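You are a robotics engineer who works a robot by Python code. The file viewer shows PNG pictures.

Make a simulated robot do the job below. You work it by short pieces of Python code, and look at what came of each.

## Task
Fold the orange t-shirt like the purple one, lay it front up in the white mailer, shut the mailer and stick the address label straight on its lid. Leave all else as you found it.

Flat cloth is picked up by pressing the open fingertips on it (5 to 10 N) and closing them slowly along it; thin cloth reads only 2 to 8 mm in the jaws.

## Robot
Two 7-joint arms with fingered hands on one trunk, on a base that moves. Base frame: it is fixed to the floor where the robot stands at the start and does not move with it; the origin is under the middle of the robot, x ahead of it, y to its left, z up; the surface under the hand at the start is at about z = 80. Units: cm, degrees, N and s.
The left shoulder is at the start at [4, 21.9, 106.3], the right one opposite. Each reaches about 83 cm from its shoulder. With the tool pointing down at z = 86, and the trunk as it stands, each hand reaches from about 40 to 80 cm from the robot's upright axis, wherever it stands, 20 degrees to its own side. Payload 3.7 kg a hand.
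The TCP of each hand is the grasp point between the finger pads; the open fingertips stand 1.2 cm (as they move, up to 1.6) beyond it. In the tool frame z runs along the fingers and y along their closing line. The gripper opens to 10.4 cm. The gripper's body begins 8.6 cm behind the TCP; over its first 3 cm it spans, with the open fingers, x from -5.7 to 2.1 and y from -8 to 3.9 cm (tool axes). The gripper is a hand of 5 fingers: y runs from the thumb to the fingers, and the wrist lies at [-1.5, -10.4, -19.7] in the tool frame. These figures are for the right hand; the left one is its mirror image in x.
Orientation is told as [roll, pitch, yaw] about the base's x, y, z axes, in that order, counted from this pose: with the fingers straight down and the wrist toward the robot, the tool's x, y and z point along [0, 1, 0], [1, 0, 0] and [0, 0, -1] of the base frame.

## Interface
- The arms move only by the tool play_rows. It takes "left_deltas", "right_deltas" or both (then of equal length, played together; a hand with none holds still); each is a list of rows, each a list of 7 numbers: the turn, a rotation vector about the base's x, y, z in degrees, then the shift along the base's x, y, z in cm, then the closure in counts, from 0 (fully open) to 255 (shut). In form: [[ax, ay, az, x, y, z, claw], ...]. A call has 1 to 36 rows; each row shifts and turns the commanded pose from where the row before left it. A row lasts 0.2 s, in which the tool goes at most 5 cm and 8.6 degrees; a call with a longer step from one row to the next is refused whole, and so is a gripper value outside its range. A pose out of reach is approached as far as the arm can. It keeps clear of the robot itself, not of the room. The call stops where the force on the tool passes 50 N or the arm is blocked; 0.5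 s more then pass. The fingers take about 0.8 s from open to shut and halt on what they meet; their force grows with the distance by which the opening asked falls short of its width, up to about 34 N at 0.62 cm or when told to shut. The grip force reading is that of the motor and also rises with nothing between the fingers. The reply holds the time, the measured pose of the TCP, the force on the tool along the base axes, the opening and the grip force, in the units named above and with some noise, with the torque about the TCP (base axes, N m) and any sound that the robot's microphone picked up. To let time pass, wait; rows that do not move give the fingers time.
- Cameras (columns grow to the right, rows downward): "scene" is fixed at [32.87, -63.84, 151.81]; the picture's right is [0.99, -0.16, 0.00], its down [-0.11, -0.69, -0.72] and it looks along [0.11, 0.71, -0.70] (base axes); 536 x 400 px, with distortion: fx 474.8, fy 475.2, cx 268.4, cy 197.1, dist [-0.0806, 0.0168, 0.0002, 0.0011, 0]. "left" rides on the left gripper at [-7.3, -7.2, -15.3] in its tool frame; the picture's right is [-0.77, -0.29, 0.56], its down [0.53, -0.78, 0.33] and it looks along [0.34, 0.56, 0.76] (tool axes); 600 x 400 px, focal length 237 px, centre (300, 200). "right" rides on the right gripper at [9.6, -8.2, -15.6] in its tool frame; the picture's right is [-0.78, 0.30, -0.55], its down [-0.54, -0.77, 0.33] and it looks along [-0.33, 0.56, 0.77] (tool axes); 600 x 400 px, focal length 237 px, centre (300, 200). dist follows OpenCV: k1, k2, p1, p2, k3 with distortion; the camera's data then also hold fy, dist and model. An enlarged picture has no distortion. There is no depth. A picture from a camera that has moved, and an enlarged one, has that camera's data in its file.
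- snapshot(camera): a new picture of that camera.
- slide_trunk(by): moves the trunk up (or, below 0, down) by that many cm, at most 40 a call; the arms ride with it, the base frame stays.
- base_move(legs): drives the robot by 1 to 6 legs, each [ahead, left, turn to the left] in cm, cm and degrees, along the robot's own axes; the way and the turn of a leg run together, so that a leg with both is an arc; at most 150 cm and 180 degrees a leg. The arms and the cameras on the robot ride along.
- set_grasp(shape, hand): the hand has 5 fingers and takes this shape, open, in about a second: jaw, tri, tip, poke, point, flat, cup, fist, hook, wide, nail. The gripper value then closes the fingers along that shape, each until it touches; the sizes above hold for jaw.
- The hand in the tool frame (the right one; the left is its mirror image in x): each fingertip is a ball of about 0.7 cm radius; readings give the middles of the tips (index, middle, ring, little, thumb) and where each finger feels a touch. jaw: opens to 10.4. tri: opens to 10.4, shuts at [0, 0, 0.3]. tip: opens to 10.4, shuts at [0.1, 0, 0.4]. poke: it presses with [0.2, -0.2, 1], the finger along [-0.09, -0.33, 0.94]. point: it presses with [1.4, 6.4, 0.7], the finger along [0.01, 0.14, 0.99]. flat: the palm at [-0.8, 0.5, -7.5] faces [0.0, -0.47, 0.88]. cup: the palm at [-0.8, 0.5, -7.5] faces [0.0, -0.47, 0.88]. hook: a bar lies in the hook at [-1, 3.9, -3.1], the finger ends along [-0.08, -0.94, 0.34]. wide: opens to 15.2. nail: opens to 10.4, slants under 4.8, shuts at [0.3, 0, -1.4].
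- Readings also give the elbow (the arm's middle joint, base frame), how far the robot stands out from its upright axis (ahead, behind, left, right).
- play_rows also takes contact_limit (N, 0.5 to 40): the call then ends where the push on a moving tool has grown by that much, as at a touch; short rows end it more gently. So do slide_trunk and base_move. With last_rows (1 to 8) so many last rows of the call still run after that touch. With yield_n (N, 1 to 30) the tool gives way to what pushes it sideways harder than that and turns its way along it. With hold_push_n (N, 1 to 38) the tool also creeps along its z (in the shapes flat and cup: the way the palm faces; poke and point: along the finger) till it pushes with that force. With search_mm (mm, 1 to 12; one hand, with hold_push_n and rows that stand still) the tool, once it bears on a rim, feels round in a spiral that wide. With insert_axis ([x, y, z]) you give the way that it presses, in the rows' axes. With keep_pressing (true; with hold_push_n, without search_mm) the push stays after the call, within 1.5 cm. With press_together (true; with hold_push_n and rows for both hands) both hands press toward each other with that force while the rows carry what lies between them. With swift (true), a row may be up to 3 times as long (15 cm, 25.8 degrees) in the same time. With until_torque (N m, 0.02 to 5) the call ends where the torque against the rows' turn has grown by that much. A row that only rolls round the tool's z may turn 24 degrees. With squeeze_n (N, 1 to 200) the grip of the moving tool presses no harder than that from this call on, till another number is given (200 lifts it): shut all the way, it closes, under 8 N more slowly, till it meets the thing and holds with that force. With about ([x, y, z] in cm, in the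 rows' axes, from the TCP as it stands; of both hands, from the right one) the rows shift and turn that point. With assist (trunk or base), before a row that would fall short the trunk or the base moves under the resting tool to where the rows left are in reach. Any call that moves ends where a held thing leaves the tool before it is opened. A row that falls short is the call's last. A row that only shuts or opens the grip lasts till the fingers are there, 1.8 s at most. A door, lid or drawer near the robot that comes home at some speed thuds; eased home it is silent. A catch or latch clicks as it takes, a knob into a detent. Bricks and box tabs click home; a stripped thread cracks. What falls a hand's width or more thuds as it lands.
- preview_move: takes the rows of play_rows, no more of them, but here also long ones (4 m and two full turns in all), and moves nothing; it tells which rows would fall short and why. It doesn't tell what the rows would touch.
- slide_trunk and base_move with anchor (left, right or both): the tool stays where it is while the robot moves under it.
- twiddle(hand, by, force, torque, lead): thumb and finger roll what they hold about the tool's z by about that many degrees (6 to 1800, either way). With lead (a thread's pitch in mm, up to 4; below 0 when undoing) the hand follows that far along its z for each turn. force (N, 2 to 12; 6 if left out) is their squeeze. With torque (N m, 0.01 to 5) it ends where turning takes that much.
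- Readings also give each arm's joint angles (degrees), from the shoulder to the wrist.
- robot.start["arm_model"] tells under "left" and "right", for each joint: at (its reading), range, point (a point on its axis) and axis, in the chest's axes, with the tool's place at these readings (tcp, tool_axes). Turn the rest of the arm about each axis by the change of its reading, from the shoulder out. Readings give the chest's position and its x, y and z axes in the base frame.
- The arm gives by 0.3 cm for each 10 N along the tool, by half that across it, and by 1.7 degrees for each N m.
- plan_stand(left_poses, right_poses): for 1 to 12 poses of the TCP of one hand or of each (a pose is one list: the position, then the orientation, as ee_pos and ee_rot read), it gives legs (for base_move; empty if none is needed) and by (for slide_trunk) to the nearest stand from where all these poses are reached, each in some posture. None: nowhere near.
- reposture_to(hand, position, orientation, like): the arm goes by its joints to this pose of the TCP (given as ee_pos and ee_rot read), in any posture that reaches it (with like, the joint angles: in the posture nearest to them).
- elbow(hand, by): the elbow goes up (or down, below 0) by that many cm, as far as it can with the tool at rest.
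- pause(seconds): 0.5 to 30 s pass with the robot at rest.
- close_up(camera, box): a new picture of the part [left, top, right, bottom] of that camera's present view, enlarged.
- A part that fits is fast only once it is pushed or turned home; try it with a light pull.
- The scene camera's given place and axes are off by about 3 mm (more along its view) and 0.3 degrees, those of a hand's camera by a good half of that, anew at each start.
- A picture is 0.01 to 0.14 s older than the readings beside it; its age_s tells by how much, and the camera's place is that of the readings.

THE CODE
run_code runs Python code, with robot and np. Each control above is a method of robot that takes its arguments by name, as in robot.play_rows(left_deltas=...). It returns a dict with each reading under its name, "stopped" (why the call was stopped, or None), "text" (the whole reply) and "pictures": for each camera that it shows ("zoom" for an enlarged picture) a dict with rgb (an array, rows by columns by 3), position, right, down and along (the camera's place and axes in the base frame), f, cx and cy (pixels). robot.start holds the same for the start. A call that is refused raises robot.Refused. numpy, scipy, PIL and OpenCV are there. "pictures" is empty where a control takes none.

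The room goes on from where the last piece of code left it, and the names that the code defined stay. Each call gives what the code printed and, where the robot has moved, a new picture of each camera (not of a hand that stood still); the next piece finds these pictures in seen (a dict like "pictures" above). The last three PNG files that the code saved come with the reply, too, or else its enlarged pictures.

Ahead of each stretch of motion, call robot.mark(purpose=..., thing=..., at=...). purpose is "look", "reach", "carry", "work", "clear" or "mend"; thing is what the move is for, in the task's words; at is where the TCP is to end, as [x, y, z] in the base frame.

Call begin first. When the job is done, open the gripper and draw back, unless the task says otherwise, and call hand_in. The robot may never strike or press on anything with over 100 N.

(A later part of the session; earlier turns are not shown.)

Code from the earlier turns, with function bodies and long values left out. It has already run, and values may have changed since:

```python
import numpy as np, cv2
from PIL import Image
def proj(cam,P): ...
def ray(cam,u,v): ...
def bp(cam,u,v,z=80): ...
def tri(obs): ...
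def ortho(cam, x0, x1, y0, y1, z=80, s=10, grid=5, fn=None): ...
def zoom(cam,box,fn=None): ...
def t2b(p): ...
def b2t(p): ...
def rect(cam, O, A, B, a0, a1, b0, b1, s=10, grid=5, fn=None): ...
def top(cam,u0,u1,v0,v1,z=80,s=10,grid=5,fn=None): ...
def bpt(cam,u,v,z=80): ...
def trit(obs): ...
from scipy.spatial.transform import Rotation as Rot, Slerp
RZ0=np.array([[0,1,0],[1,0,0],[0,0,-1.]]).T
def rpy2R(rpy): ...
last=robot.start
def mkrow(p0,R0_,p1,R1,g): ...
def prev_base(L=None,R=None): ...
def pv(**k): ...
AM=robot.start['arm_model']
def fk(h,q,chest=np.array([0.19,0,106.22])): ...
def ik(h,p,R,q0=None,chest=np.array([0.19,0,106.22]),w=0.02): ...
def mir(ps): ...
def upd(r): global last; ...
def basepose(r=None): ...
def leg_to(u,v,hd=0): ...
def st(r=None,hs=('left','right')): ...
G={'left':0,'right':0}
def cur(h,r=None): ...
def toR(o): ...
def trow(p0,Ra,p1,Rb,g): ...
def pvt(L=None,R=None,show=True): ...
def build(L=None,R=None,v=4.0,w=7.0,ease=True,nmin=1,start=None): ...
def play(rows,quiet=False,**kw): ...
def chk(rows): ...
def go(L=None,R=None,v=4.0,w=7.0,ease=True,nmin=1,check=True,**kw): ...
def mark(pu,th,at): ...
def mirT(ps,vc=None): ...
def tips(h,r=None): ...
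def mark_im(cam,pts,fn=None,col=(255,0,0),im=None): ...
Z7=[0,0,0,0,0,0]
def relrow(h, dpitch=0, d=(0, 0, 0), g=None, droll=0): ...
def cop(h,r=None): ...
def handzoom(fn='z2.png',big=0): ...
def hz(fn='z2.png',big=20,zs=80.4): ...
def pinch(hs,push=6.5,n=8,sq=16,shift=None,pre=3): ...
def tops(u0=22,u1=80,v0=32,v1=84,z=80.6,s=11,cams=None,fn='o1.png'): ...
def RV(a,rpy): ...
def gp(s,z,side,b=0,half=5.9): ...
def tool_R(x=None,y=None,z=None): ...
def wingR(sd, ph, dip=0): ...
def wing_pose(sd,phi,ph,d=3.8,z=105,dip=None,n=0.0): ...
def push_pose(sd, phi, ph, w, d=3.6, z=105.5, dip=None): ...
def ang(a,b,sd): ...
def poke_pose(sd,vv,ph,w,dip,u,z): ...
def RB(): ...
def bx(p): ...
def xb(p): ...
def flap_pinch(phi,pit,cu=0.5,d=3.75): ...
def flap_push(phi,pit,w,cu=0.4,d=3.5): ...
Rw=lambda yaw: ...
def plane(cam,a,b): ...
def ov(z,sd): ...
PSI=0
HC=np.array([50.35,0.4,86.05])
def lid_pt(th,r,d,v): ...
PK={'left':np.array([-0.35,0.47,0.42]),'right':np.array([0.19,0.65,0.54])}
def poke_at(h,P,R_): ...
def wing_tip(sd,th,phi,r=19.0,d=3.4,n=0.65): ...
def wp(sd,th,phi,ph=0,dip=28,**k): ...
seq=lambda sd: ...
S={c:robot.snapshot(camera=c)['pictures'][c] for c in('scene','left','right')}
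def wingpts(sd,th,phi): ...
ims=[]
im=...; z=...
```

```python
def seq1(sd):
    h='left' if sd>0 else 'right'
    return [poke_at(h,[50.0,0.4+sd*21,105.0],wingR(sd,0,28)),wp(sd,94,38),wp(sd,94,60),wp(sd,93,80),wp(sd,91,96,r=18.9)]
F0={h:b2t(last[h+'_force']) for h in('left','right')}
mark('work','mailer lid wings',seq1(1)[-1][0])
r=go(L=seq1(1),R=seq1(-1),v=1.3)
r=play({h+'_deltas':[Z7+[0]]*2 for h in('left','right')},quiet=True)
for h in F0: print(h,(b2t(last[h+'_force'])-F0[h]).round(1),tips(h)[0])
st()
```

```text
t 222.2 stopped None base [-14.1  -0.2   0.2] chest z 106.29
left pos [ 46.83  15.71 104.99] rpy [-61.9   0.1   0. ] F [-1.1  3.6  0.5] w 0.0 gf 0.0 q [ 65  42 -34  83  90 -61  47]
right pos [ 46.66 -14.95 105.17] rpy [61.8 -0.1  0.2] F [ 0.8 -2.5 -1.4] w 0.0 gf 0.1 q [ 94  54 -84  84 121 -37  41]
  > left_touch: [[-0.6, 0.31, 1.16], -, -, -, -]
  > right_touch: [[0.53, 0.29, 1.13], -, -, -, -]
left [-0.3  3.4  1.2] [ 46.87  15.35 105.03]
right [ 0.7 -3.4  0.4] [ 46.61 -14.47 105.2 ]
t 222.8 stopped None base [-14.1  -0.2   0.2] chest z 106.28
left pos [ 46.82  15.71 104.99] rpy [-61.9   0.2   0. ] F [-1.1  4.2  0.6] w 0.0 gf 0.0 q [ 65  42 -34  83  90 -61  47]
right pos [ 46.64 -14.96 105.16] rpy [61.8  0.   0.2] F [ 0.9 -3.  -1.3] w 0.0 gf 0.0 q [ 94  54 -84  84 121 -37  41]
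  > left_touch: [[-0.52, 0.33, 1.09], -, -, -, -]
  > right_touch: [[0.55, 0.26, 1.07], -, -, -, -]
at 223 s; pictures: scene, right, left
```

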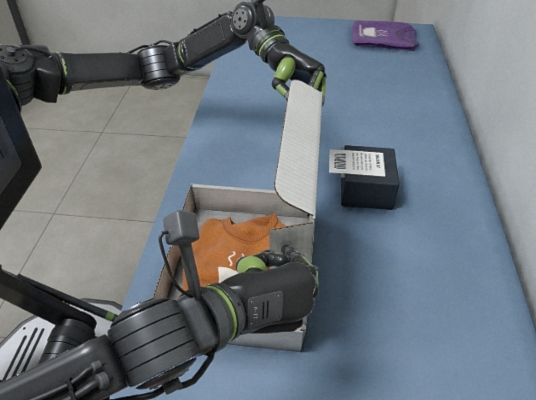

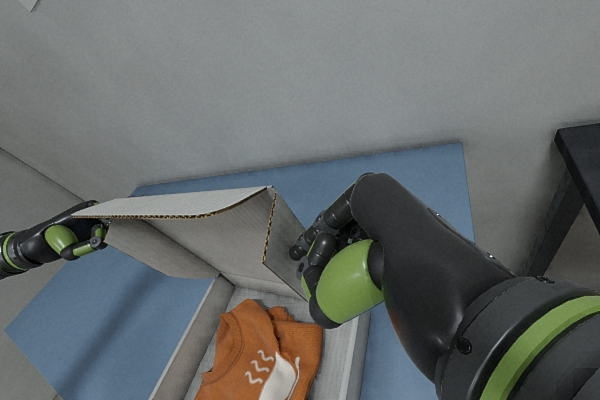

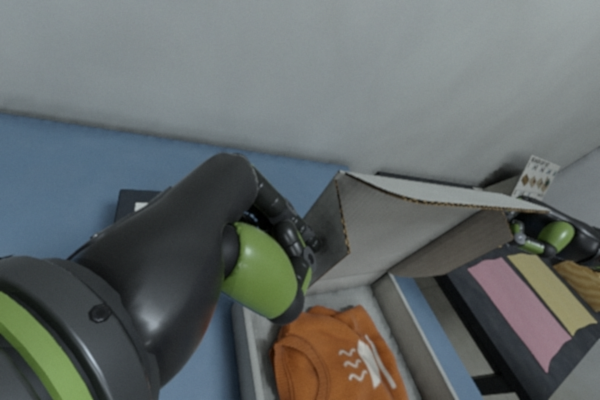

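```python
ZL=zoom('left',[290,150,560,330]);ZR=zoom('right',[60,160,330,340])
Image.fromarray(np.vstack([ZL['rgb'],ZR['rgb']])).save('a.png')
ZS=zoom('scene',[220,190,380,310]);Image.fromarray(ZS['rgb']).save('b.png')
print(ZL['rgb'].shape,ZS['rgb'].shape)
```

```text
(400, 600, 3) (396, 536, 3)
at 223 s; pictures: a.png, b.png
```

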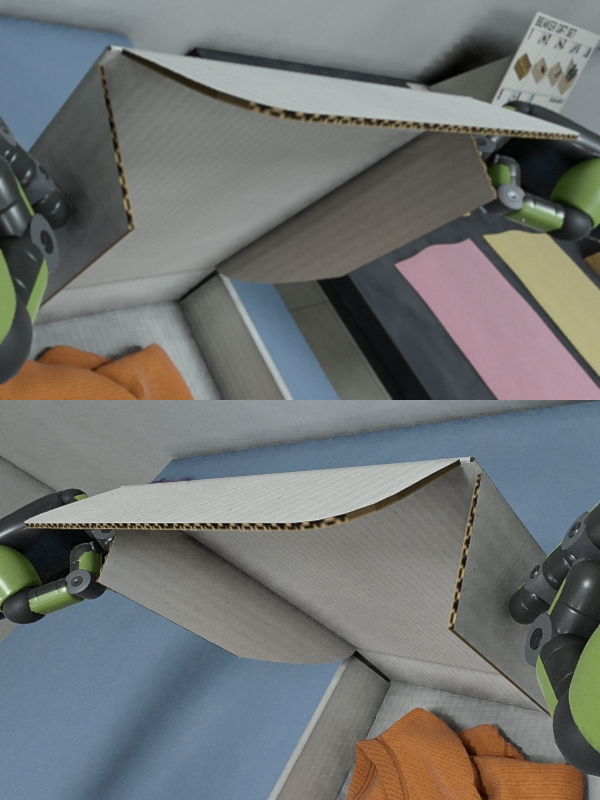

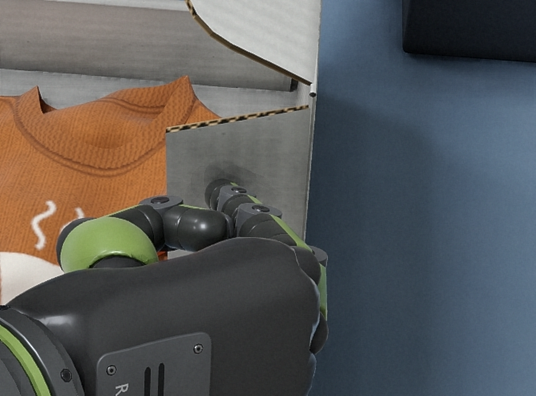

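```python
print('L wing outer corner',trit([(ZL,131,229),(ZR,98,581-400)]))
print('L wing root top',trit([(ZL,103,67),(ZR,120,487-400)]))
print('L lid corner',trit([(ZL,110,47),(ZR,122,486-400)]))
print('R wing outer corner',trit([(ZL,496,199),(ZR,451,630-400)]),trit([(ZS,166,130),(ZR,451,630-400)]))
print('R wing root top',trit([(ZS,308,107),(ZR,479,474-400)]))
print('R lid corner',trit([(ZS,313,95),(ZR,472,459-400)]))
print('R wing knee',bpt(ZL,347,276,93.5),'L knee',bpt(ZR,238,657-400,93.5))
print('hinge corners',bpt(ZL,217,268,86.2),bpt(ZR,356,652-400,86.2))
```

```text
L wing outer corner (array([ 44.56,  14.97, 107.76]), array([0.03, 0.03]))
L wing root top (array([ 49.6 ,  15.12, 110.12]), array([0.49, 0.49]))
L lid corner (array([ 49.88,  14.89, 110.35]), array([0.19, 0.19]))
R wing outer corner (array([ 44.52, -13.19, 107.24]), array([0.02, 0.02])) (array([ 44.33, -13.68, 107.76]), array([0.03, 0.03]))
R wing root top (array([ 49.59, -13.65, 109.63]), array([0.04, 0.04]))
R lid corner (array([ 49.73, -13.68, 110.3 ]), array([0.03, 0.03]))
R wing knee [ 45.19 -18.98  93.5 ] L knee [45.31 20.4  93.5 ]
hinge corners [ 49.78 -13.87  86.2 ] [49.7  15.58 86.2 ]
at 223 s; pictures: none, as the robot has not moved
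```

```python
def arcw(sd,ths,phi=101,r=18.8):
    return [wp(sd,t,phi,np.interp(t,[20,45,70,91],[10,10,5,0]),np.interp(t,[20,45],[35,28]),r=r) for t in ths]
ths=[86,78,70,62,54,48,42]
mark('work','mailer lid',arcw(1,ths)[-1][0])
r=go(L=arcw(1,ths),R=arcw(-1,ths),v=1.3)
for h in F0: print(h,(b2t(last[h+'_force'])-F0[h]).round(1),tips(h)[0])
```

```text
t 227.0 stopped None base [-14.1  -0.2   0.2] chest z 106.26
left pos [33.41 14.99 95.9 ] rpy [-61.3  -0.2  10.1] F [-0.9  0.5  0.2] w 0.0 gf 0.0 q [ 35  65 -30 126  66 -41  83]
right pos [ 33.34 -14.11  96.14] rpy [ 61.4   0.  -10. ] F [ 0.6  0.8 -1.6] w 0.0 gf 0.0 q [ 92  74 -97 127  54 -22 109]
left [-0.  -0.2  0.8] [33.5  14.65 95.85]
right [0.4 0.3 0.1] [ 33.47 -13.65  96.26]
at 227 s; pictures: scene, right, left
```

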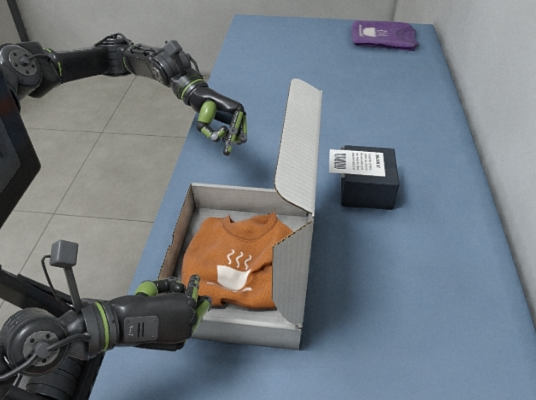

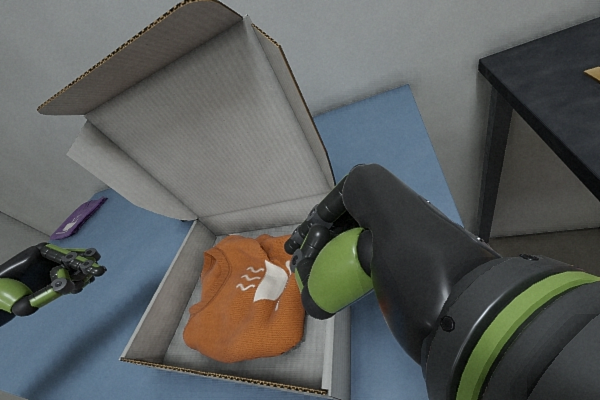

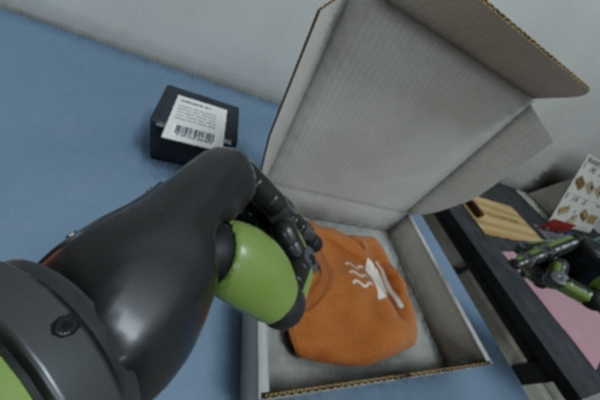

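```python
S2=dict(seen)
ZS=zoom('scene',[140,150,340,360]);ZS2=zoom('scene',[255,65,355,235])
Image.fromarray(np.hstack([ZS['rgb'],ZS2['rgb']])).save('a.png');print(ZS['rgb'].shape,ZS2['rgb'].shape)
Image.fromarray(np.vstack([cv2.resize(S2[c]['rgb'],None,fx=1.6,fy=1.6,interpolation=cv2.INTER_CUBIC) for c in('left','right')])).save('b.png')
```

```text
(396, 536, 3) (396, 536, 3)
at 227 s; pictures: a.png, b.png
```

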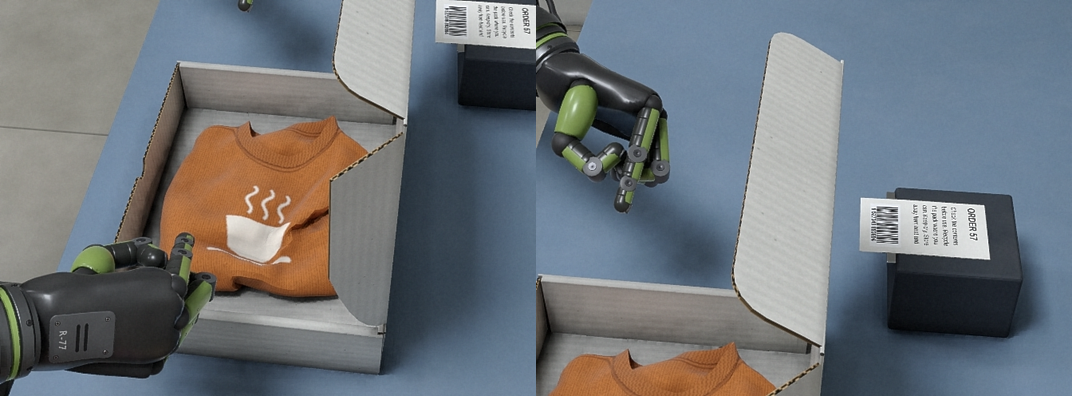

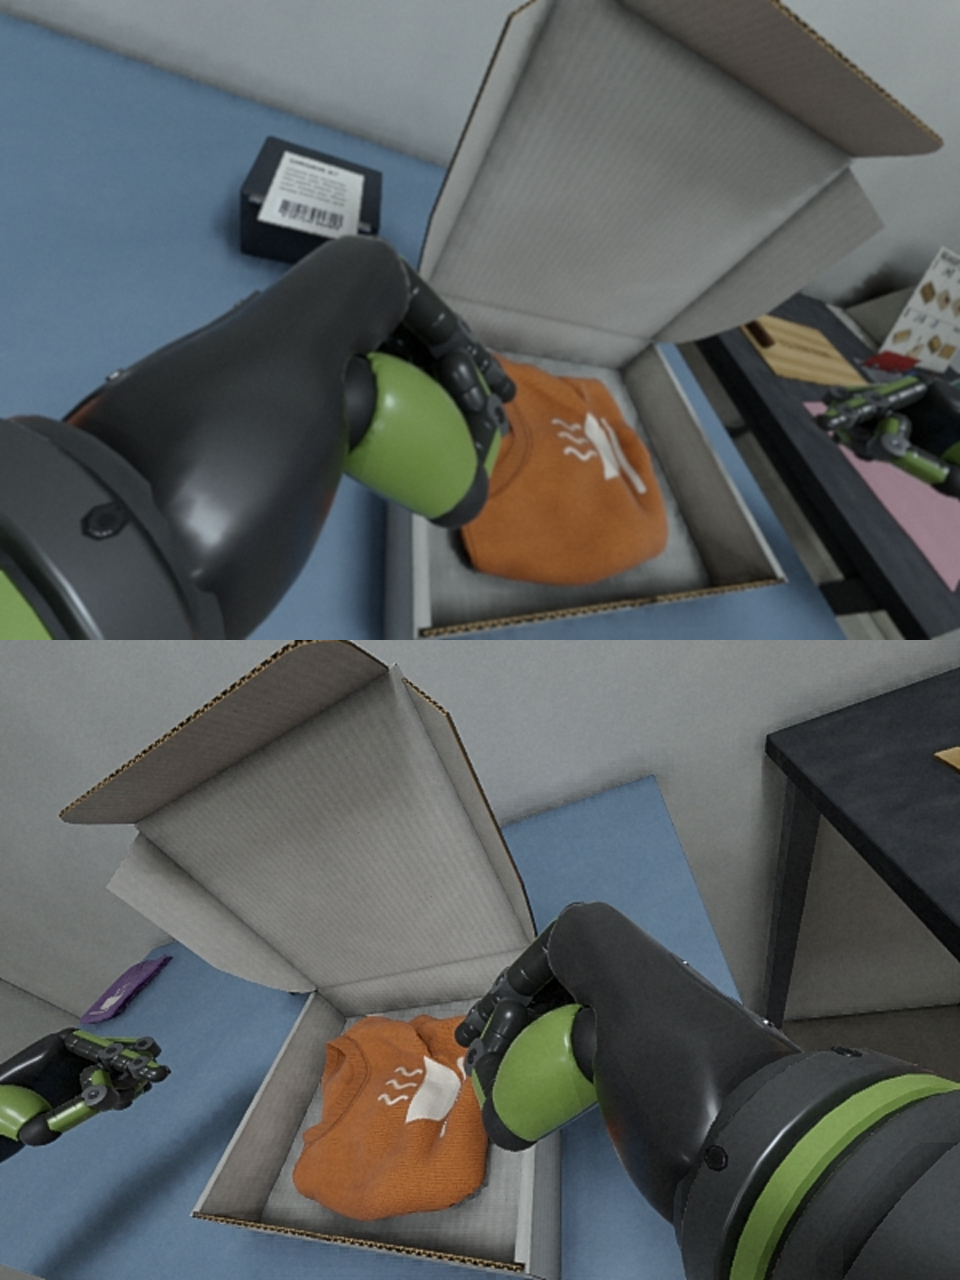

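```python
Lc,Rc=S2['left'],S2['right']
def l(x,y): return (Lc,x/1.6,y/1.6)
def rr_(x,y): return (Rc,x/1.6,(y-640)/1.6)
print('front-left',bpt(ZS,179,63,86.2),trit([(ZS,179,63),rr_(192,1215)]))
print('front-right',bpt(*l(787,580),86.2))
print('hinge R',bpt(ZS,386,332,86.2),trit([(ZS,386,332),l(655,344)]),'bottom',bpt(ZS,380,374,80))
print('hinge L',bpt(*rr_(315,990),86.2))
print('lid corner R',trit([(ZS,407,124),rr_(397,665)]),trit([(ZS,407,124),l(852,160)]))
print('lid corner L',trit([(ZS2,843-536,62),rr_(134,826)]))
print('wing R',trit([(ZS,330,181),rr_(449,713)]),trit([(ZS,330,181),l(885,228)]))
print('wing L',trit([l(511,15),rr_(107,887)]))
print(AM['right']['range'],AM['left']['range'])
```

```text
front-left [25.25 16.45 86.2 ] (array([24.9 , 16.83, 86.35]), array([0.47, 0.47]))
front-right [ 25.01 -14.27  86.2 ]
hinge R [ 49.63 -14.23  86.2 ] (array([ 49.3 , -14.22,  85.84]), array([0.38, 0.38])) bottom [ 49.44 -14.72  80.  ]
hinge L [49.52 17.19 86.2 ]
lid corner R (array([ 49.73, -13.13, 110.12]), array([0.01, 0.01])) (array([ 49.6 , -12.74, 109.53]), array([0.2, 0.2]))
lid corner L (array([ 49.9 ,  15.6 , 110.25]), array([0.24, 0.24]))
wing R (array([ 45.02, -16.31, 107.6 ]), array([0.02, 0.02])) (array([ 44.97, -15.94, 107.12]), array([0.02, 0.02]))
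wing L (array([ 44.87,  17.95, 107.72]), array([0.36, 0.36]))
[[-66.0, 170.0], [-23.0, 147.0], [-147.0, 147.0], [2.0, 144.0], [-164.0, 164.0], [-115.0, 115.0], [-172.0, 172.0]] [[-66.0, 170.0], [-23.0, 147.0], [-147.0, 147.0], [2.0, 144.0], [-164.0, 164.0], [-115.0, 115.0], [-172.0, 172.0]]
at 227 s; pictures: none, as the robot has not moved
```

```python
HC=np.array([49.65,1.15,86.05])
TT={'left':np.array([0,-2.45,0.8]),'right':np.array([0,-2.45,0.8])}
def lidax(th):
    t=np.radians(th);return RB().apply([np.sin(t),0,np.cos(t)]),RB().apply([-np.cos(t),0,np.sin(t)])
def vR(sd,th,dip,a=25):
    en,er=lidax(th);ein=RB().apply([0,-sd,0]);a=np.radians(a);d=np.radians(dip)
    y=np.cos(a)*en+np.sin(a)*ein;z0=np.cos(a)*ein-np.sin(a)*en
    return tool_R(y=y,z=np.cos(d)*z0-np.sin(d)*er)
def vp(sd,th,dip,out=0.4,d=3.6,r=20,a=25,g=169):
    h='left' if sd>0 else 'right';R_=vR(sd,th,dip,a)
    return lid_pt(th,r,d,sd*(14.35+out))-R_.as_matrix()@RZ0@TT[h],R_,g
def chest_t(): return np.array(last['chest position'])
def ikseq(h,seq,du=0,dz=0,q0=None):
    q=np.array(last[h+'_joint angles'] if q0 is None else q0);C=b2t(last['chest position'])+[du,0,dz]
    for p in seq:
        q,e1,e2=ik(h,np.array(p[0]),toR(p[1]),q,chest=C)
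        print(h,np.round(p[0],1),q.round(),round(e1,2),round(e2,1),'elbow',fk(h,q,C)[2][3].round(1))
for dips in ([45,45,40,35,30],[55,50,40,30,20],[35,35,30,25,20]):
  print('dips',dips)
  for sd,h in((1,'left'),(-1,'right')):
    seq=[vp(sd,90,dips[0],out=6,d=1)]+[vp(sd,t,d_) for t,d_ in zip([90,70,50,35,18],dips)]
    ikseq(h,seq)
```

```text
dips [45, 45, 40, 35, 30]
left [ 51.1  21.  106.6] [ 90.  23. -29.  28.  85. -91.  -3.] 0.73 3.4 elbow [ 19.3  33.3 108.4]
left [ 48.5  15.4 106.6] [ 86.  22. -29.  41.  86. -91.   7.] 0.05 0.2 elbow [ 19.6  32.6 105.8]
left [ 41.5  15.4 105. ] [ 62.  34. -18.  87.  86. -81.  13.] 0.08 0.4 elbow [14.2 38.8 95.5]
left [ 35.6  15.4 101. ] [ 37.  36.  -3. 109.  87. -69.   1.] 0.05 0.2 elbow [ 6.9 40.  86.9]
left [32.3 15.5 96.9] [ 20.  30.   7. 115.  93. -64. -20.] 0.03 0.2 elbow [ 1.  37.6 81.2]
left [29.9 15.5 91.3] [  9.  20.  14. 112. 103. -69. -51.] 0.04 0.3 elbow [-3.8 32.7 77.2]
right [ 51.1 -18.7 106.6] [ 94.  27. -57.  33. 110. -82.   0.] 0.61 3.0 elbow [ 18.6 -35.1 109.6]
right [ 48.5 -13.1 106.6] [ 92.  27. -58.  45. 110. -79.   9.] 0.04 0.2 elbow [ 18.7 -35.2 108.4]
right [ 41.5 -13.1 105. ] [ 78.  48. -53.  88. 105. -58.  14.] 0.08 0.4 elbow [ 12.  -44.6 102.8]
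right [ 35.6 -13.1 101. ] [ 59.  62. -47. 111. 105. -34.   2.] 0.05 0.3 elbow [  4.4 -49.5  99.1]
right [ 32.3 -13.2  96.9] [ 32.  62. -30. 118. 116. -25. -27.] 0.1 0.7 elbow [ -0.3 -49.7  93.9]
right [ 29.9 -13.2  91.3] [  8.  45. -10. 115. 125. -38. -64.] 0.08 0.5 elbow [ -4.9 -44.5  84.4]
dips [55, 50, 40, 30, 20]
left [ 51.1  20.9 106.7] [ 92.  24. -34.  34.  82. -90.  -3.] 0.56 2.7 elbow [ 19.2  33.5 108.8]
left [ 48.5  15.3 106.7] [ 87.  23. -34.  47.  82. -91.   7.] 0.04 0.2 elbow [ 19.5  32.9 106.7]
left [ 41.5  15.3 105. ] [ 64.  36. -22.  89.  84. -79.  14.] 0.08 0.4 elbow [14.  39.8 96.5]
left [ 35.6  15.4 101. ] [ 37.  38.  -5. 109.  88. -67.   1.] 0.05 0.3 elbow [ 6.6 41.  87.5]
left [32.3 15.5 96.9] [ 21.  31.   6. 111.  99. -65. -22.] 0.03 0.2 elbow [ 1.6 37.9 81.7]
left [30.  15.5 91.3] [ 14.  22.  12. 104. 110. -75. -51.] 0.03 0.2 elbow [-1.4 33.6 78.3]
right [ 51.1 -18.6 106.7] [ 97.  28. -63.  38. 106. -80.   0.] 0.5 2.6 elbow [ 18.3 -35.5 110.8]
right [ 48.5 -13.  106.7] [ 96.  28. -63.  49. 106. -78.   9.] 0.03 0.2 elbow [ 18.4 -35.4 110.1]
right [ 41.5 -13.  105. ] [ 83.  49. -59.  91. 102. -56.  17.] 0.08 0.4 elbow [ 11.7 -45.1 104.6]
right [ 35.6 -13.1 101. ] [ 63.  63. -52. 111. 108. -31.   1.] 0.06 0.4 elbow [  4.3 -49.8 100.3]
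right [ 32.3 -13.2  96.9] [ 32.  59. -28. 114. 124. -31. -33.] 0.1 0.7 elbow [  0.3 -48.9  92.8]
right [ 30.  -13.2  91.3] [ 15.  45. -14. 107. 134. -48. -66.] 0.05 0.4 elbow [ -2.4 -44.4  84.9]
dips [35, 35, 30, 25, 20]
left [ 51.1  21.1 106.5] [ 89.  23. -24.  24.  88. -91.  -2.] 0.92 4.2 elbow [ 19.3  33.3 107.6]
left [ 48.5  15.5 106.5] [ 84.  21. -24.  37.  89. -92.   7.] 0.06 0.2 elbow [ 19.7  32.3 104.9]
left [ 41.6  15.5 104.9] [ 60.  31. -13.  81.  90. -82.  11.] 0.08 0.4 elbow [14.5 37.5 94.1]
left [ 35.7  15.5 101. ] [ 37.  31.   1. 102.  93. -74.  -3.] 0.04 0.2 elbow [ 7.9 37.8 85.8]
left [32.4 15.5 96.8] [ 24.  25.   9. 107.  99. -73. -23.] 0.02 0.2 elbow [ 3.1 35.3 80.9]
left [30.  15.5 91.3] [ 15.  18.  15. 104. 107. -79. -50.] 0.03 0.2 elbow [-0.7 31.8 77.7]
right [ 51.1 -18.8 106.5] [ 91.  26. -51.  28. 113. -83.   1.] 0.73 3.5 elbow [ 18.9 -34.9 108.3]
right [ 48.5 -13.2 106.5] [ 88.  27. -52.  41. 114. -80.   9.] 0.05 0.2 elbow [ 18.9 -34.9 106.6]
right [ 41.6 -13.2 104.9] [ 72.  45. -45.  83. 112. -60.  10.] 0.08 0.4 elbow [ 12.4 -43.7 100.3]
right [ 35.7 -13.2 101. ] [ 49.  54. -34. 104. 115. -43.  -7.] 0.05 0.3 elbow [  5.5 -47.3  94.9]
right [ 32.4 -13.2  96.8] [ 28.  51. -20. 109. 122. -42. -32.] 0.05 0.3 elbow [  1.1 -46.4  89.2]
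right [ 30.  -13.2  91.3] [ 14.  40.  -9. 107. 128. -52. -61.] 0.04 0.3 elbow [ -2.5 -42.5  83.1]
at 227 s; pictures: none, as the robot has not moved
```

```python
for dz in (8,):
 for dips in ([55,55,50,42,35,28],):
  print('dips',dips,dz)
  for sd,h in((1,'left'),(-1,'right')):
    seq=[vp(sd,90,dips[0],out=6,d=2.0,r=19.5)]+[vp(sd,t,d_,r=19.5) for t,d_ in zip([90,70,50,35,18],dips[1:])]
    ikseq(h,seq,dz=dz)
print(last['text'])
```

```text
dips [55, 55, 50, 42, 35, 28] 8
left [ 50.1  20.9 106.2] [ 78.  29. -35.  47.  85. -85.  -2.] 0.34 1.7 elbow [ 17.8  36.  110.2]
left [ 48.5  15.3 106.2] [ 76.  27. -36.  55.  84. -84.   6.] 0.02 0.1 elbow [ 18.2  34.9 108.9]
left [ 41.7  15.3 104.6] [ 53.  40. -25.  92.  85. -69.   9.] 0.07 0.3 elbow [ 10.7  41.2 100.6]
left [ 35.9  15.4 100.7] [ 26.  41.  -9. 109.  90. -55.  -9.] 0.05 0.3 elbow [ 2.1 42.2 93.5]
left [32.7 15.5 96.6] [ 10.  33.   2. 110. 101. -55. -37.] 0.04 0.3 elbow [-3.4 38.8 88.5]
left [30.4 15.5 91.2] [  4.  22.   8. 101. 112. -66. -69.] 0.04 0.3 elbow [-6.2 33.9 85.3]
right [ 50.1 -18.6 106.2] [ 87.  34. -65.  51. 108. -72.   1.] 0.33 1.9 elbow [ 17.  -38.6 113.8]
right [ 48.5 -13.  106.2] [ 87.  32. -66.  57. 107. -69.   8.] 0.02 0.1 elbow [ 17.5 -37.6 113.5]
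right [ 41.7 -13.  104.6] [ 74.  52. -63.  94. 101. -46.  12.] 0.07 0.4 elbow [ 10.2 -46.1 109.4]
right [ 35.9 -13.1 100.7] [ 53.  63. -56. 111. 107. -22.  -9.] 0.07 0.5 elbow [  3.1 -49.8 105.8]
right [ 32.7 -13.2  96.6] [ 21.  55. -28. 112. 123. -26. -47.] 0.11 0.8 elbow [ -1.9 -47.8  97.4]
right [ 30.4 -13.2  91.2] [  6.  40. -13. 103. 132. -45. -81.] 0.05 0.4 elbow [ -5.8 -42.1  90. ]
clock: 227.0
left_ee_pos: [36.16, 5.77, 95.9]
left_ee_rot: [-61.3, -0.2, -5.0]
left_force: [-0.7, 0.7, 0.2]
left_torque: [-0.01, -0.03, 0.04]
left_gripper_width: 0.0
left_grasp_force: 0.0
left_shape: poke
left_fingertips: [[-0.12, 0.03, 0.33], [0.83, -0.3, -4.67], [2.46, -0.71, -5.46], [3.84, -0.78, -6.06], [-0.65, -0.28, -4.13]]
left_joint angles: [34.9, 65.1, -29.7, 125.5, 66.5, -40.8, 82.8]
left_elbow: [12.3, 48.5, 95.6]
right_ee_pos: [28.51, -22.31, 96.14]
right_ee_rot: [61.4, 0.0, -25.1]
right_force: [0.8, 0.6, -1.6]
right_torque: [0.09, -0.14, 0.0]
right_gripper_width: 0.0
right_grasp_force: 0.0
right_shape: poke
right_fingertips: [[0.33, 0.05, 0.36], [-0.91, -0.42, -4.67], [-2.54, -0.7, -5.55], [-3.7, -0.9, -6.28], [0.52, -0.26, -4.1]]
right_joint angles: [92.3, 74.2, -96.9, 126.7, 53.5, -22.4, 109.1]
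right_elbow: [-13.01, -50.49, 106.51]
left joints allow a turn about the tool's z of: [20.0, -120.0]
right joints allow a turn about the tool's z of: [160.0, -360.0]
trunk travel left (down, up): [-30.0, 17.1]
robot x, y, heading: [-13.68, 3.5, -14.9]
stands out: [52.0, 40.0, 58.0, 59.0]
chest position: [-13.64, 3.39, 106.26]
chest axes: [[0.9663, -0.2576, -0.0008], [0.2576, 0.9663, 0.0], [0.0007, -0.0002, 1.0]]
at 227 s; pictures: none, as the robot has not moved
```

```python
mark('mend','mailer lid',vp(1,90,55,out=5,d=1.9,r=19.5)[0])
upd(robot.slide_trunk(by=8))
for h in('left','right'): upd(robot.set_grasp(shape='jaw',hand=h));G[h]=0
st()
def seq2(sd):
    p=vp(sd,90,55,out=5,d=1.9,r=19.5)
    h='left' if sd>0 else 'right'
    Rm=Slerp([0,1],Rot.concatenate([cur(h)[1],p[1]]))(0.6)
    return [([41,HC[1]+sd*22.5,105.5],Rm,150),p]
rows=build(seq2(1),seq2(-1),v=3)
ok,t=chk(rows);print(t)
if ok:
    play(rows)
    for h in('left','right'): print(last[h+'_fingertips']);print(tips(h).round(1));print(b2t(last[h+'_elbow']))
```

```text
t 230.5 stopped None base [-14.1  -0.2   0.2] chest z 114.21
left pos [ 33.45  15.04 103.86] rpy [-61.3  -0.1  10.1] F [-1.   0.6 -0.2] w 9.67 gf 0.0 q [ 35  65 -30 126  67 -41  83]
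right pos [ 33.3  -14.14 104.06] rpy [ 61.4   0.  -10. ] F [ 0.4  0.6 -1.5] w 9.58 gf 0.1 q [  95   74 -100  127   53  -22  110]
every row is in reach
t 233.1 stopped None base [-14.1  -0.2   0.2] chest z 114.25
left pos [ 50.13  19.94 106.29] rpy [-35.1  -0.  -25.3] F [-0.8  0.4 -0.4] w 3.48 gf 0.0 q [ 82  29 -43  44  92 -84  -4]
right pos [ 50.19 -17.61 106.26] rpy [35.   0.4 25.1] F [ 0.   1.4 -1.8] w 3.51 gf 0.1 q [ 98  34 -90  48 130 -66  -5]
[[-0.6, 2.43, 0.4], [1.14, 2.48, 0.42], [2.86, 2.53, 0.04], [4.3, 2.79, -1.17], [0.02, -2.41, 0.28]]
[[ 52.   18.2 106.3]
 [ 52.7  19.5 105.3]
 [ 53.4  21.  104.6]
 [ 54.4  22.5 104.8]
 [ 47.9  20.8 106. ]]
[ 18.05  35.94 111.82]
[[0.64, 2.21, 0.43], [-1.07, 2.56, 0.41], [-2.75, 2.6, 0.06], [-4.3, 2.73, -1.19], [0.02, -2.38, 0.3]]
[[ 51.9 -16.  106.3]
 [ 52.8 -17.1 105.3]
 [ 53.5 -18.5 104.6]
 [ 54.4 -20.3 104.7]
 [ 48.  -18.5 106. ]]
[ 17.06 -38.26 117.91]
at 233 s; pictures: scene, right, left
```

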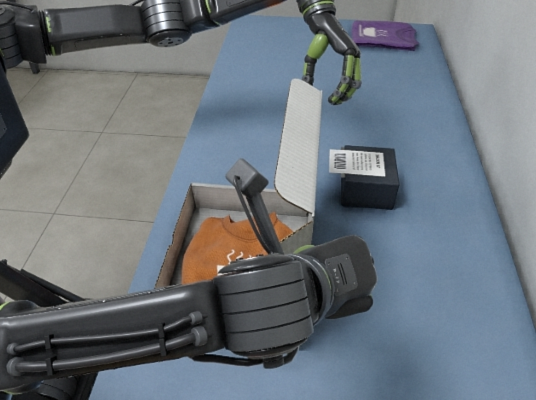

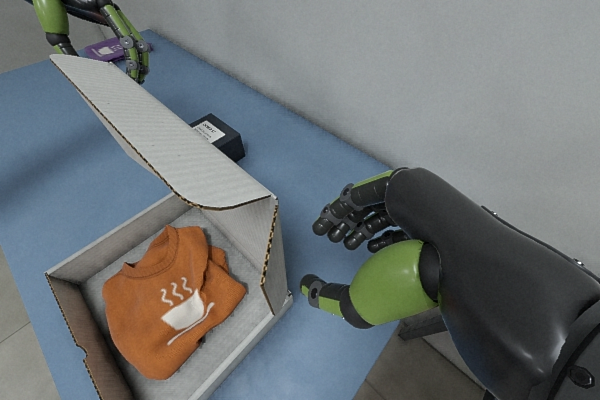

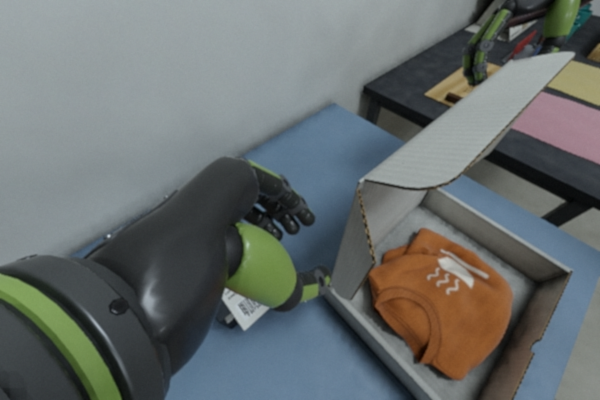

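```python
TT={'left':np.array([0,-2.41,0.29]),'right':np.array([0,-2.39,0.3])}
F0={h:b2t(last[h+'_force']) for h in('left','right')}
def seq3(sd): return [vp(sd,90,55,out=2.6,d=2.1,r=19.7),vp(sd,90,55,out=1.6,d=2.8,r=19.7),vp(sd,89,55,out=0.2,d=3.25,r=19.6)]
mark('work','mailer lid wings',seq3(1)[-1][0])
go(L=seq3(1),R=seq3(-1),v=1.0)
for h in F0: print(h,(b2t(last[h+'_force'])-F0[h]).round(1));print(tips(h)[[0,4]].round(2))
ZL=zoom('left',[270,130,480,310]);ZR=zoom('right',[200,150,410,330])
Image.fromarray(np.vstack([ZL['rgb'],ZR['rgb']])).save('a.png')
```

```text
t 235.2 stopped None base [-14.1  -0.2   0.2] chest z 114.2
left pos [ 48.33  14.94 105.81] rpy [-34.1  -0.9 -24.9] F [-0.7  3.7  0.4] w 3.59 gf 0.1 q [ 77  30 -43  60  90 -79   8]
right pos [ 48.32 -12.76 105.87] rpy [34.3 -1.2 24.8] F [ 0.2 -3.3 -1. ] w 3.51 gf 0.0 q [ 99  37 -93  62 127 -56   4]
  > left_touch: [-, -, -, -, [-0.32, -2.65, 0.84]]
  > right_touch: [-, -, -, -, [0.27, -2.46, 0.68]]
left [0.1 3.4 0.8]
[[ 50.23  13.27 105.85]
 [ 45.81  15.99 105.47]]
right [ 0.1 -4.6  0.8]
[[ 50.25 -11.04 105.94]
 [ 45.88 -13.85 105.43]]
at 236 s; pictures: scene, right, left, a.png
```

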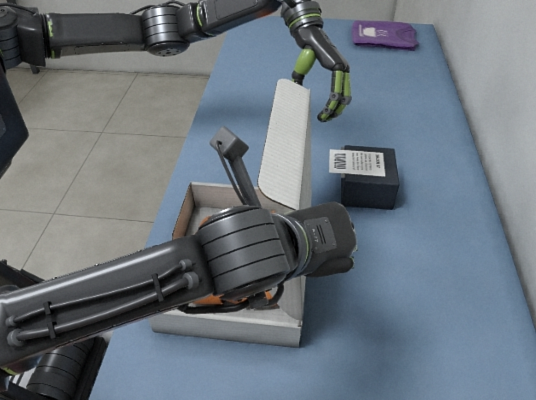

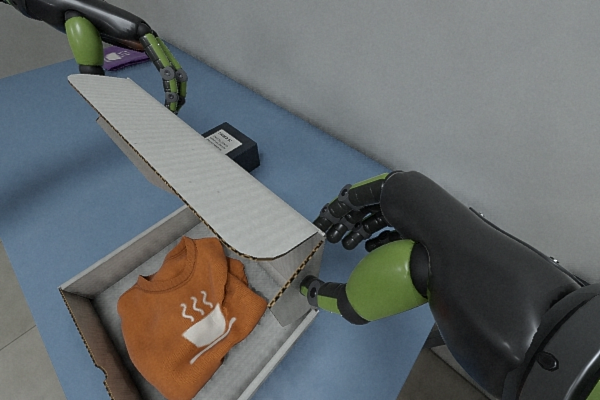

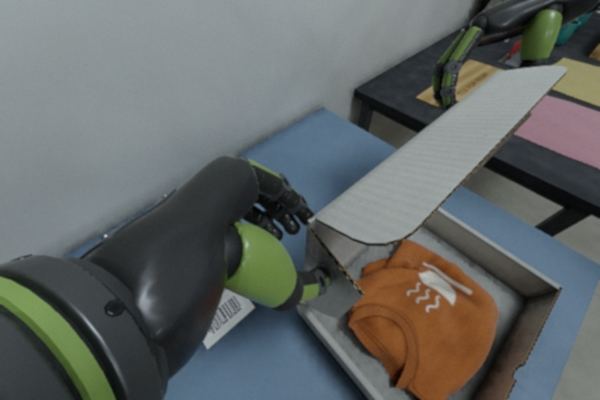

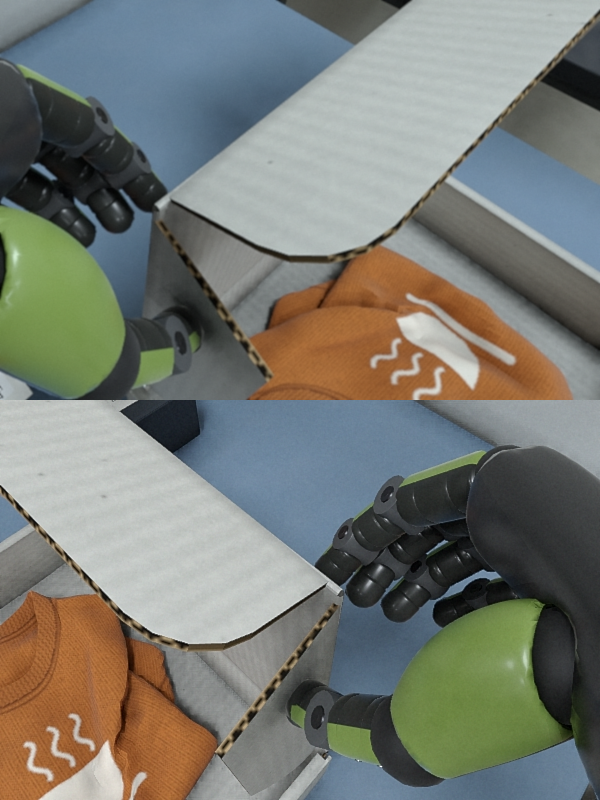

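```python
S3=dict(seen)
ZS=zoom('scene',[230,40,380,152]);ZS2=zoom('scene',[140,170,400,364])
ZL2=zoom('left',[420,0,600,150]);ZR2=zoom('right',[40,20,220,170])
Image.fromarray(np.hstack([ZS['rgb'],ZS2['rgb']])).save('a.png')
Image.fromarray(np.vstack([ZL2['rgb'],ZR2['rgb']])).save('b.png')
```

```text
at 236 s; pictures: a.png, b.png
```

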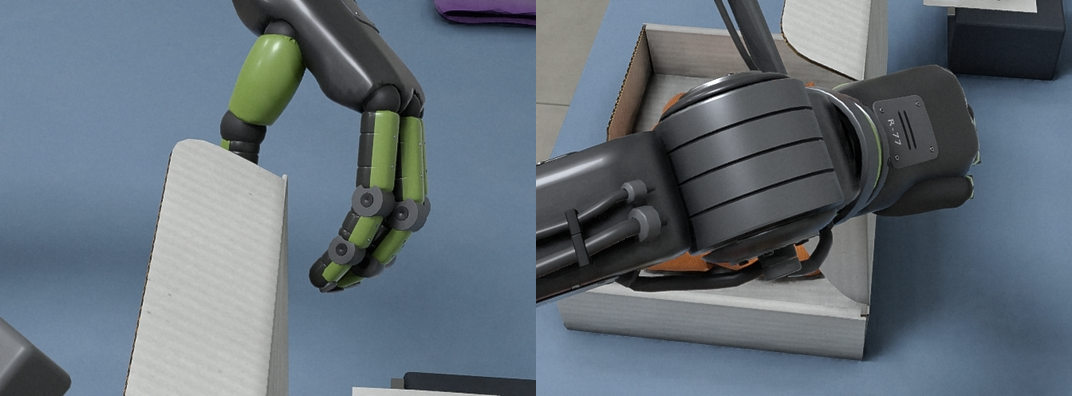

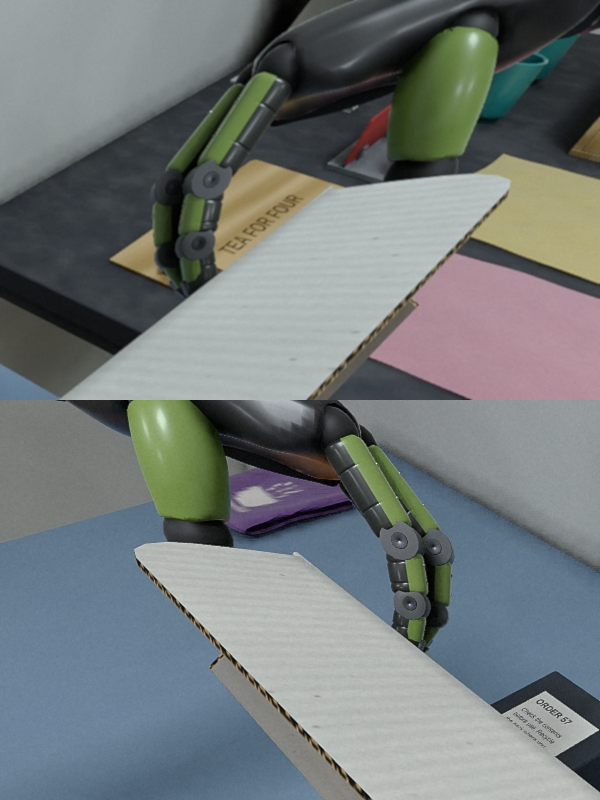

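```python
print('L lid corner',trit([(ZS,285,176),(ZL,157,209)]),trit([(ZR2,296,553-400),(ZL,157,209)]))
print('L wing corner',trit([(ZR2,211,667-400),(ZL,271,377)]))
print('R lid corner',trit([(ZL2,333,187),(ZR,342,593-400)]))
print('R wing corner',trit([(ZL2,416,302),(ZR,217,756-400)]))
print('box FL',bpt(ZS2,643-536,26,86.2),'hinge R',bpt(ZS2,869-536,315,86.2),'bot',bpt(ZS2,863-536,360,80),'FR bot',bpt(ZS2,565-536,328,80))
print('by left cam FR',bpt(S3['left'],560,290,86.2),'right cam FL',bpt(S3['right'],59,289,86.2))
```

```text
L lid corner (array([ 47.96,  15.4 , 110.33]), array([0.14, 0.14])) (array([ 48.01,  15.34, 110.26]), array([0.16, 0.16]))
L wing corner (array([ 42.94,  15.57, 107.28]), array([0.06, 0.06]))
R lid corner (array([ 47.95, -12.94, 109.91]), array([0.07, 0.07]))
R wing corner (array([ 42.76, -12.9 , 107.03]), array([0.25, 0.25]))
box FL [24.89 16.65 86.2 ] hinge R [ 49.53 -13.93  86.2 ] bot [ 49.38 -14.38  80.  ] FR bot [ 24.49 -14.09  80.  ]
by left cam FR [ 25.18 -13.24  86.2 ] right cam FL [24.88 16.83 86.2 ]
at 236 s; pictures: none, as the robot has not moved
```

```python
HC=np.array([49.55,1.25,86.05])
TT={'left':np.array([0,-1.98,0.3]),'right':np.array([0,-1.96,0.3])}
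OUT={1:-0.35,-1:0.0}
def varc(sd,ths,d=2.4,r=19.5,do=0): return [vp(sd,t,np.interp(t,[15,35,50,70,86],[28,35,42,50,55]),out=OUT[sd]+do,d=d,r=r,g=190) for t in ths]
ths=[85,78,70,62,54,45]
mark('work','mailer lid',varc(1,ths)[-1][0])
go(L=varc(1,ths),R=varc(-1,ths),v=1.2)
for h in F0: print(h,(b2t(last[h+'_force'])-F0[h]).round(1));print(tips(h)[[0,4]].round(2),b2t(last[h+'_elbow']))
```

```text
t 238.9 stopped None base [-14.1  -0.2   0.2] chest z 114.34
left pos [35.22 14.64 99.78] rpy [-27.3 -39.7 -33.5] F [-1.6  4.9  1.4] w 2.94 gf 4.4 q [ 26  52 -22 110 103 -38 -20]
right pos [ 35.2  -12.44  99.75] rpy [ 27.7 -39.7  33.5] F [-0.7 -0.8 -1.8] w 2.98 gf 5.4 q [ 57  66 -66 112 131 -14 -36]
  > left_touch: [[-0.82, 1.41, 0.52], -, -, -, [-0.19, -1.59, 0.65]]
  > right_touch: [-, -, -, -, [0.18, -1.71, 0.73]]
left [-0.8  4.5  1.8]
[[ 36.13  13.12 101.  ]
 [ 34.15  15.31  98.49]] [ 0.23 46.38 97.41]
right [-0.8 -2.2  0. ]
[[ 36.07 -10.94 101.02]
 [ 34.1  -13.19  98.39]] [  2.71 -50.34 107.21]
at 239 s; pictures: scene, right, left
```

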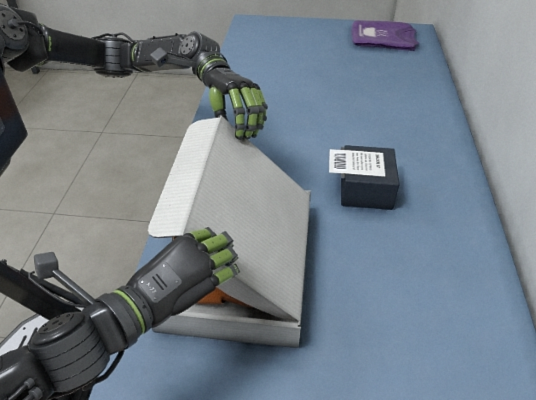

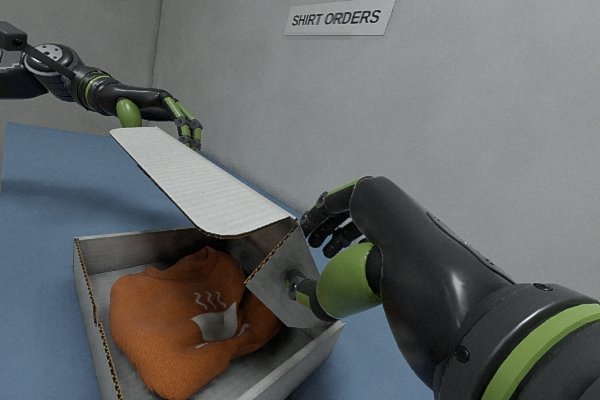

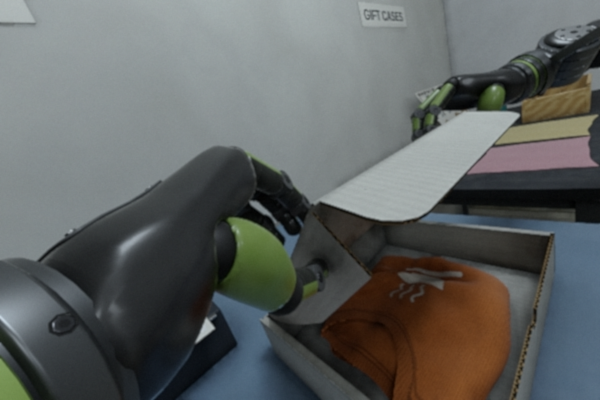

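```python
ZL=zoom('left',[240,190,450,370]);ZR=zoom('right',[200,200,410,370]);ZS=zoom('scene',[190,250,330,355])
Image.fromarray(np.vstack([ZL['rgb'],ZR['rgb']])).save('a.png');Image.fromarray(ZS['rgb']).save('b.png')
```

```text
at 239 s; pictures: a.png, b.png
```

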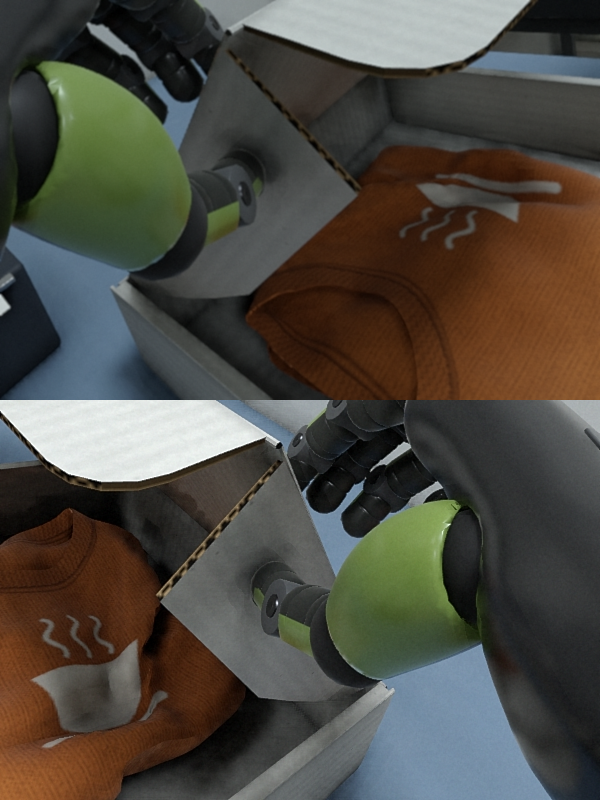

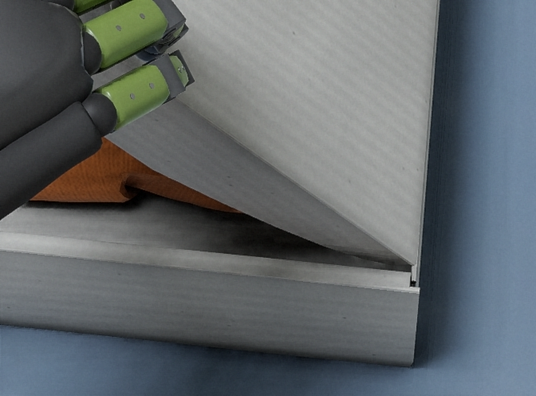

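```python
def rayt(cam,px,py):
    a=bpt(cam,px,py,0);c=b2t(cam['position']);d=(a-c)/np.linalg.norm(a-c)
    if d@b2t(cam['along'])<0:d=-d
    return c,d
def hit(cam,px,py,P,n):
    c,d=rayt(cam,px,py);n=np.array(n,float);return c+d*((np.array(P)-c)@n)/(d@n)
for sd,Z,cn,wc,kn in((1,ZL,(229,31),(359,190),(250,295)),(-1,ZR,(280,445-400),(160,598-400),(260,697-400))):
    P=hit(Z,*cn,[0,HC[1]+sd*14.35,0],[0,1,0]);q=xb(P);th=np.degrees(np.arctan2(q[2]-HC[2],-q[0]))
    en,er=lidax(th)
    W=hit(Z,*wc,lid_pt(th,0,5.4,0),en);K=hit(Z,*kn,lid_pt(th,0,5.4,0),en)
    print(sd,P.round(1),'th',th.round(1),'r',np.hypot(q[2]-HC[2],q[0]).round(1),'wing',xb(W).round(1),((W-HC)@er).round(1),'knee',xb(K).round(1),((K-HC)@er).round(1))
print(bpt(ZL,111,289,86.2),bpt(ZR,393,690-400,86.2),bpt(ZS,419,290,86.2),bpt(ZS,412,270,86.2))
```

```text
1 [ 32.5  15.6 103.6] th 45.7 r 24.5 wing [-15.4   9.1  94.1] 16.6 knee [-11.4  13.   89.9] 10.7
-1 [ 32.1 -13.1 103.9] th 45.7 r 25.0 wing [-16.4 -10.2  95.1] 17.9 knee [-13.2 -14.   91.8] 13.3
[49.26 16.53 86.2 ] [ 49.09 -13.81  86.2 ] [ 49.28 -14.25  86.2 ] [ 48.93 -13.34  86.2 ]
at 239 s; pictures: none, as the robot has not moved
```

```python
en,er=lidax(45.7)
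for sd,Z,cn,wc,kn in((1,ZL,(229,31),(359,190),(250,295)),(-1,ZR,(280,445-400),(160,598-400),(260,697-400))):
    C=hit(Z,*cn,lid_pt(45.7,24.25,0,0),er)
    W=hit(Z,*wc,lid_pt(45.7,21.6,0,0),er);K=hit(Z,*kn,lid_pt(45.7,7.5,0,0),er)
    print(sd,'corner v',xb(C)[1].round(2),'wing v',xb(W)[1].round(2),'d',(-(W-HC)@en).round(2),'knee v',xb(K)[1].round(2),(-(K-HC)@en).round(2))
```

```text
1 corner v 14.17 wing v 12.86 d 5.1 knee v 11.72 5.55
-1 corner v -13.83 wing v -12.7 d 5.25 knee v -11.72 5.6
at 239 s; pictures: none, as the robot has not moved
```

```python
HC=np.array([49.4,1.25,86.05])
def seq4(sd): return varc(sd,[38,30],do=0.1,r=19.6)+varc(sd,[22,14],do=0.25,r=19.6)
mark('work','mailer lid',seq4(1)[-1][0])
go(L=seq4(1),R=seq4(-1),v=1.2)
for h in F0: print(h,(b2t(last[h+'_force'])-F0[h]).round(1));print(tips(h).round(2),b2t(last[h+'_elbow']))
```

```text
t 241.6 stopped None base [-14.1  -0.2   0.2] chest z 114.32
left pos [30.1  14.84 90.23] rpy [ -2.7 -61.6 -62.6] F [-0.8  3.3 -0.2] w 2.7 gf 5.3 q [  2  31  -2 100 126 -57 -83]
right pos [ 30.11 -12.7   90.32] rpy [  2.6 -61.7  62.4] F [-0.8  1.  -1.4] w 2.49 gf 0.6 q [  5  42 -18 102 142 -43 -95]
  > left_touch: [[-0.7, 1.28, 0.57], -, -, -, [-0.17, -1.7, 0.9]]
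  > right_touch: [[0.67, 1.6, 0.57], -, -, -, [0.18, -1.88, 0.9]]
left [0.  2.9 0.2]
[[30.   13.53 91.76]
 [31.61 14.21 91.82]
 [33.08 15.38 91.51]
 [33.89 16.86 92.28]
 [29.83 15.49 88.56]] [-7.15 37.96 87.32]
right [-0.8 -0.3  0.4]
[[ 30.12 -11.17  91.98]
 [ 31.68 -11.94  91.97]
 [ 32.88 -13.21  91.6 ]
 [ 33.92 -14.83  92.24]
 [ 29.98 -13.34  88.46]] [ -5.89 -43.02  90.7 ]
at 242 s; pictures: scene, right, left
```

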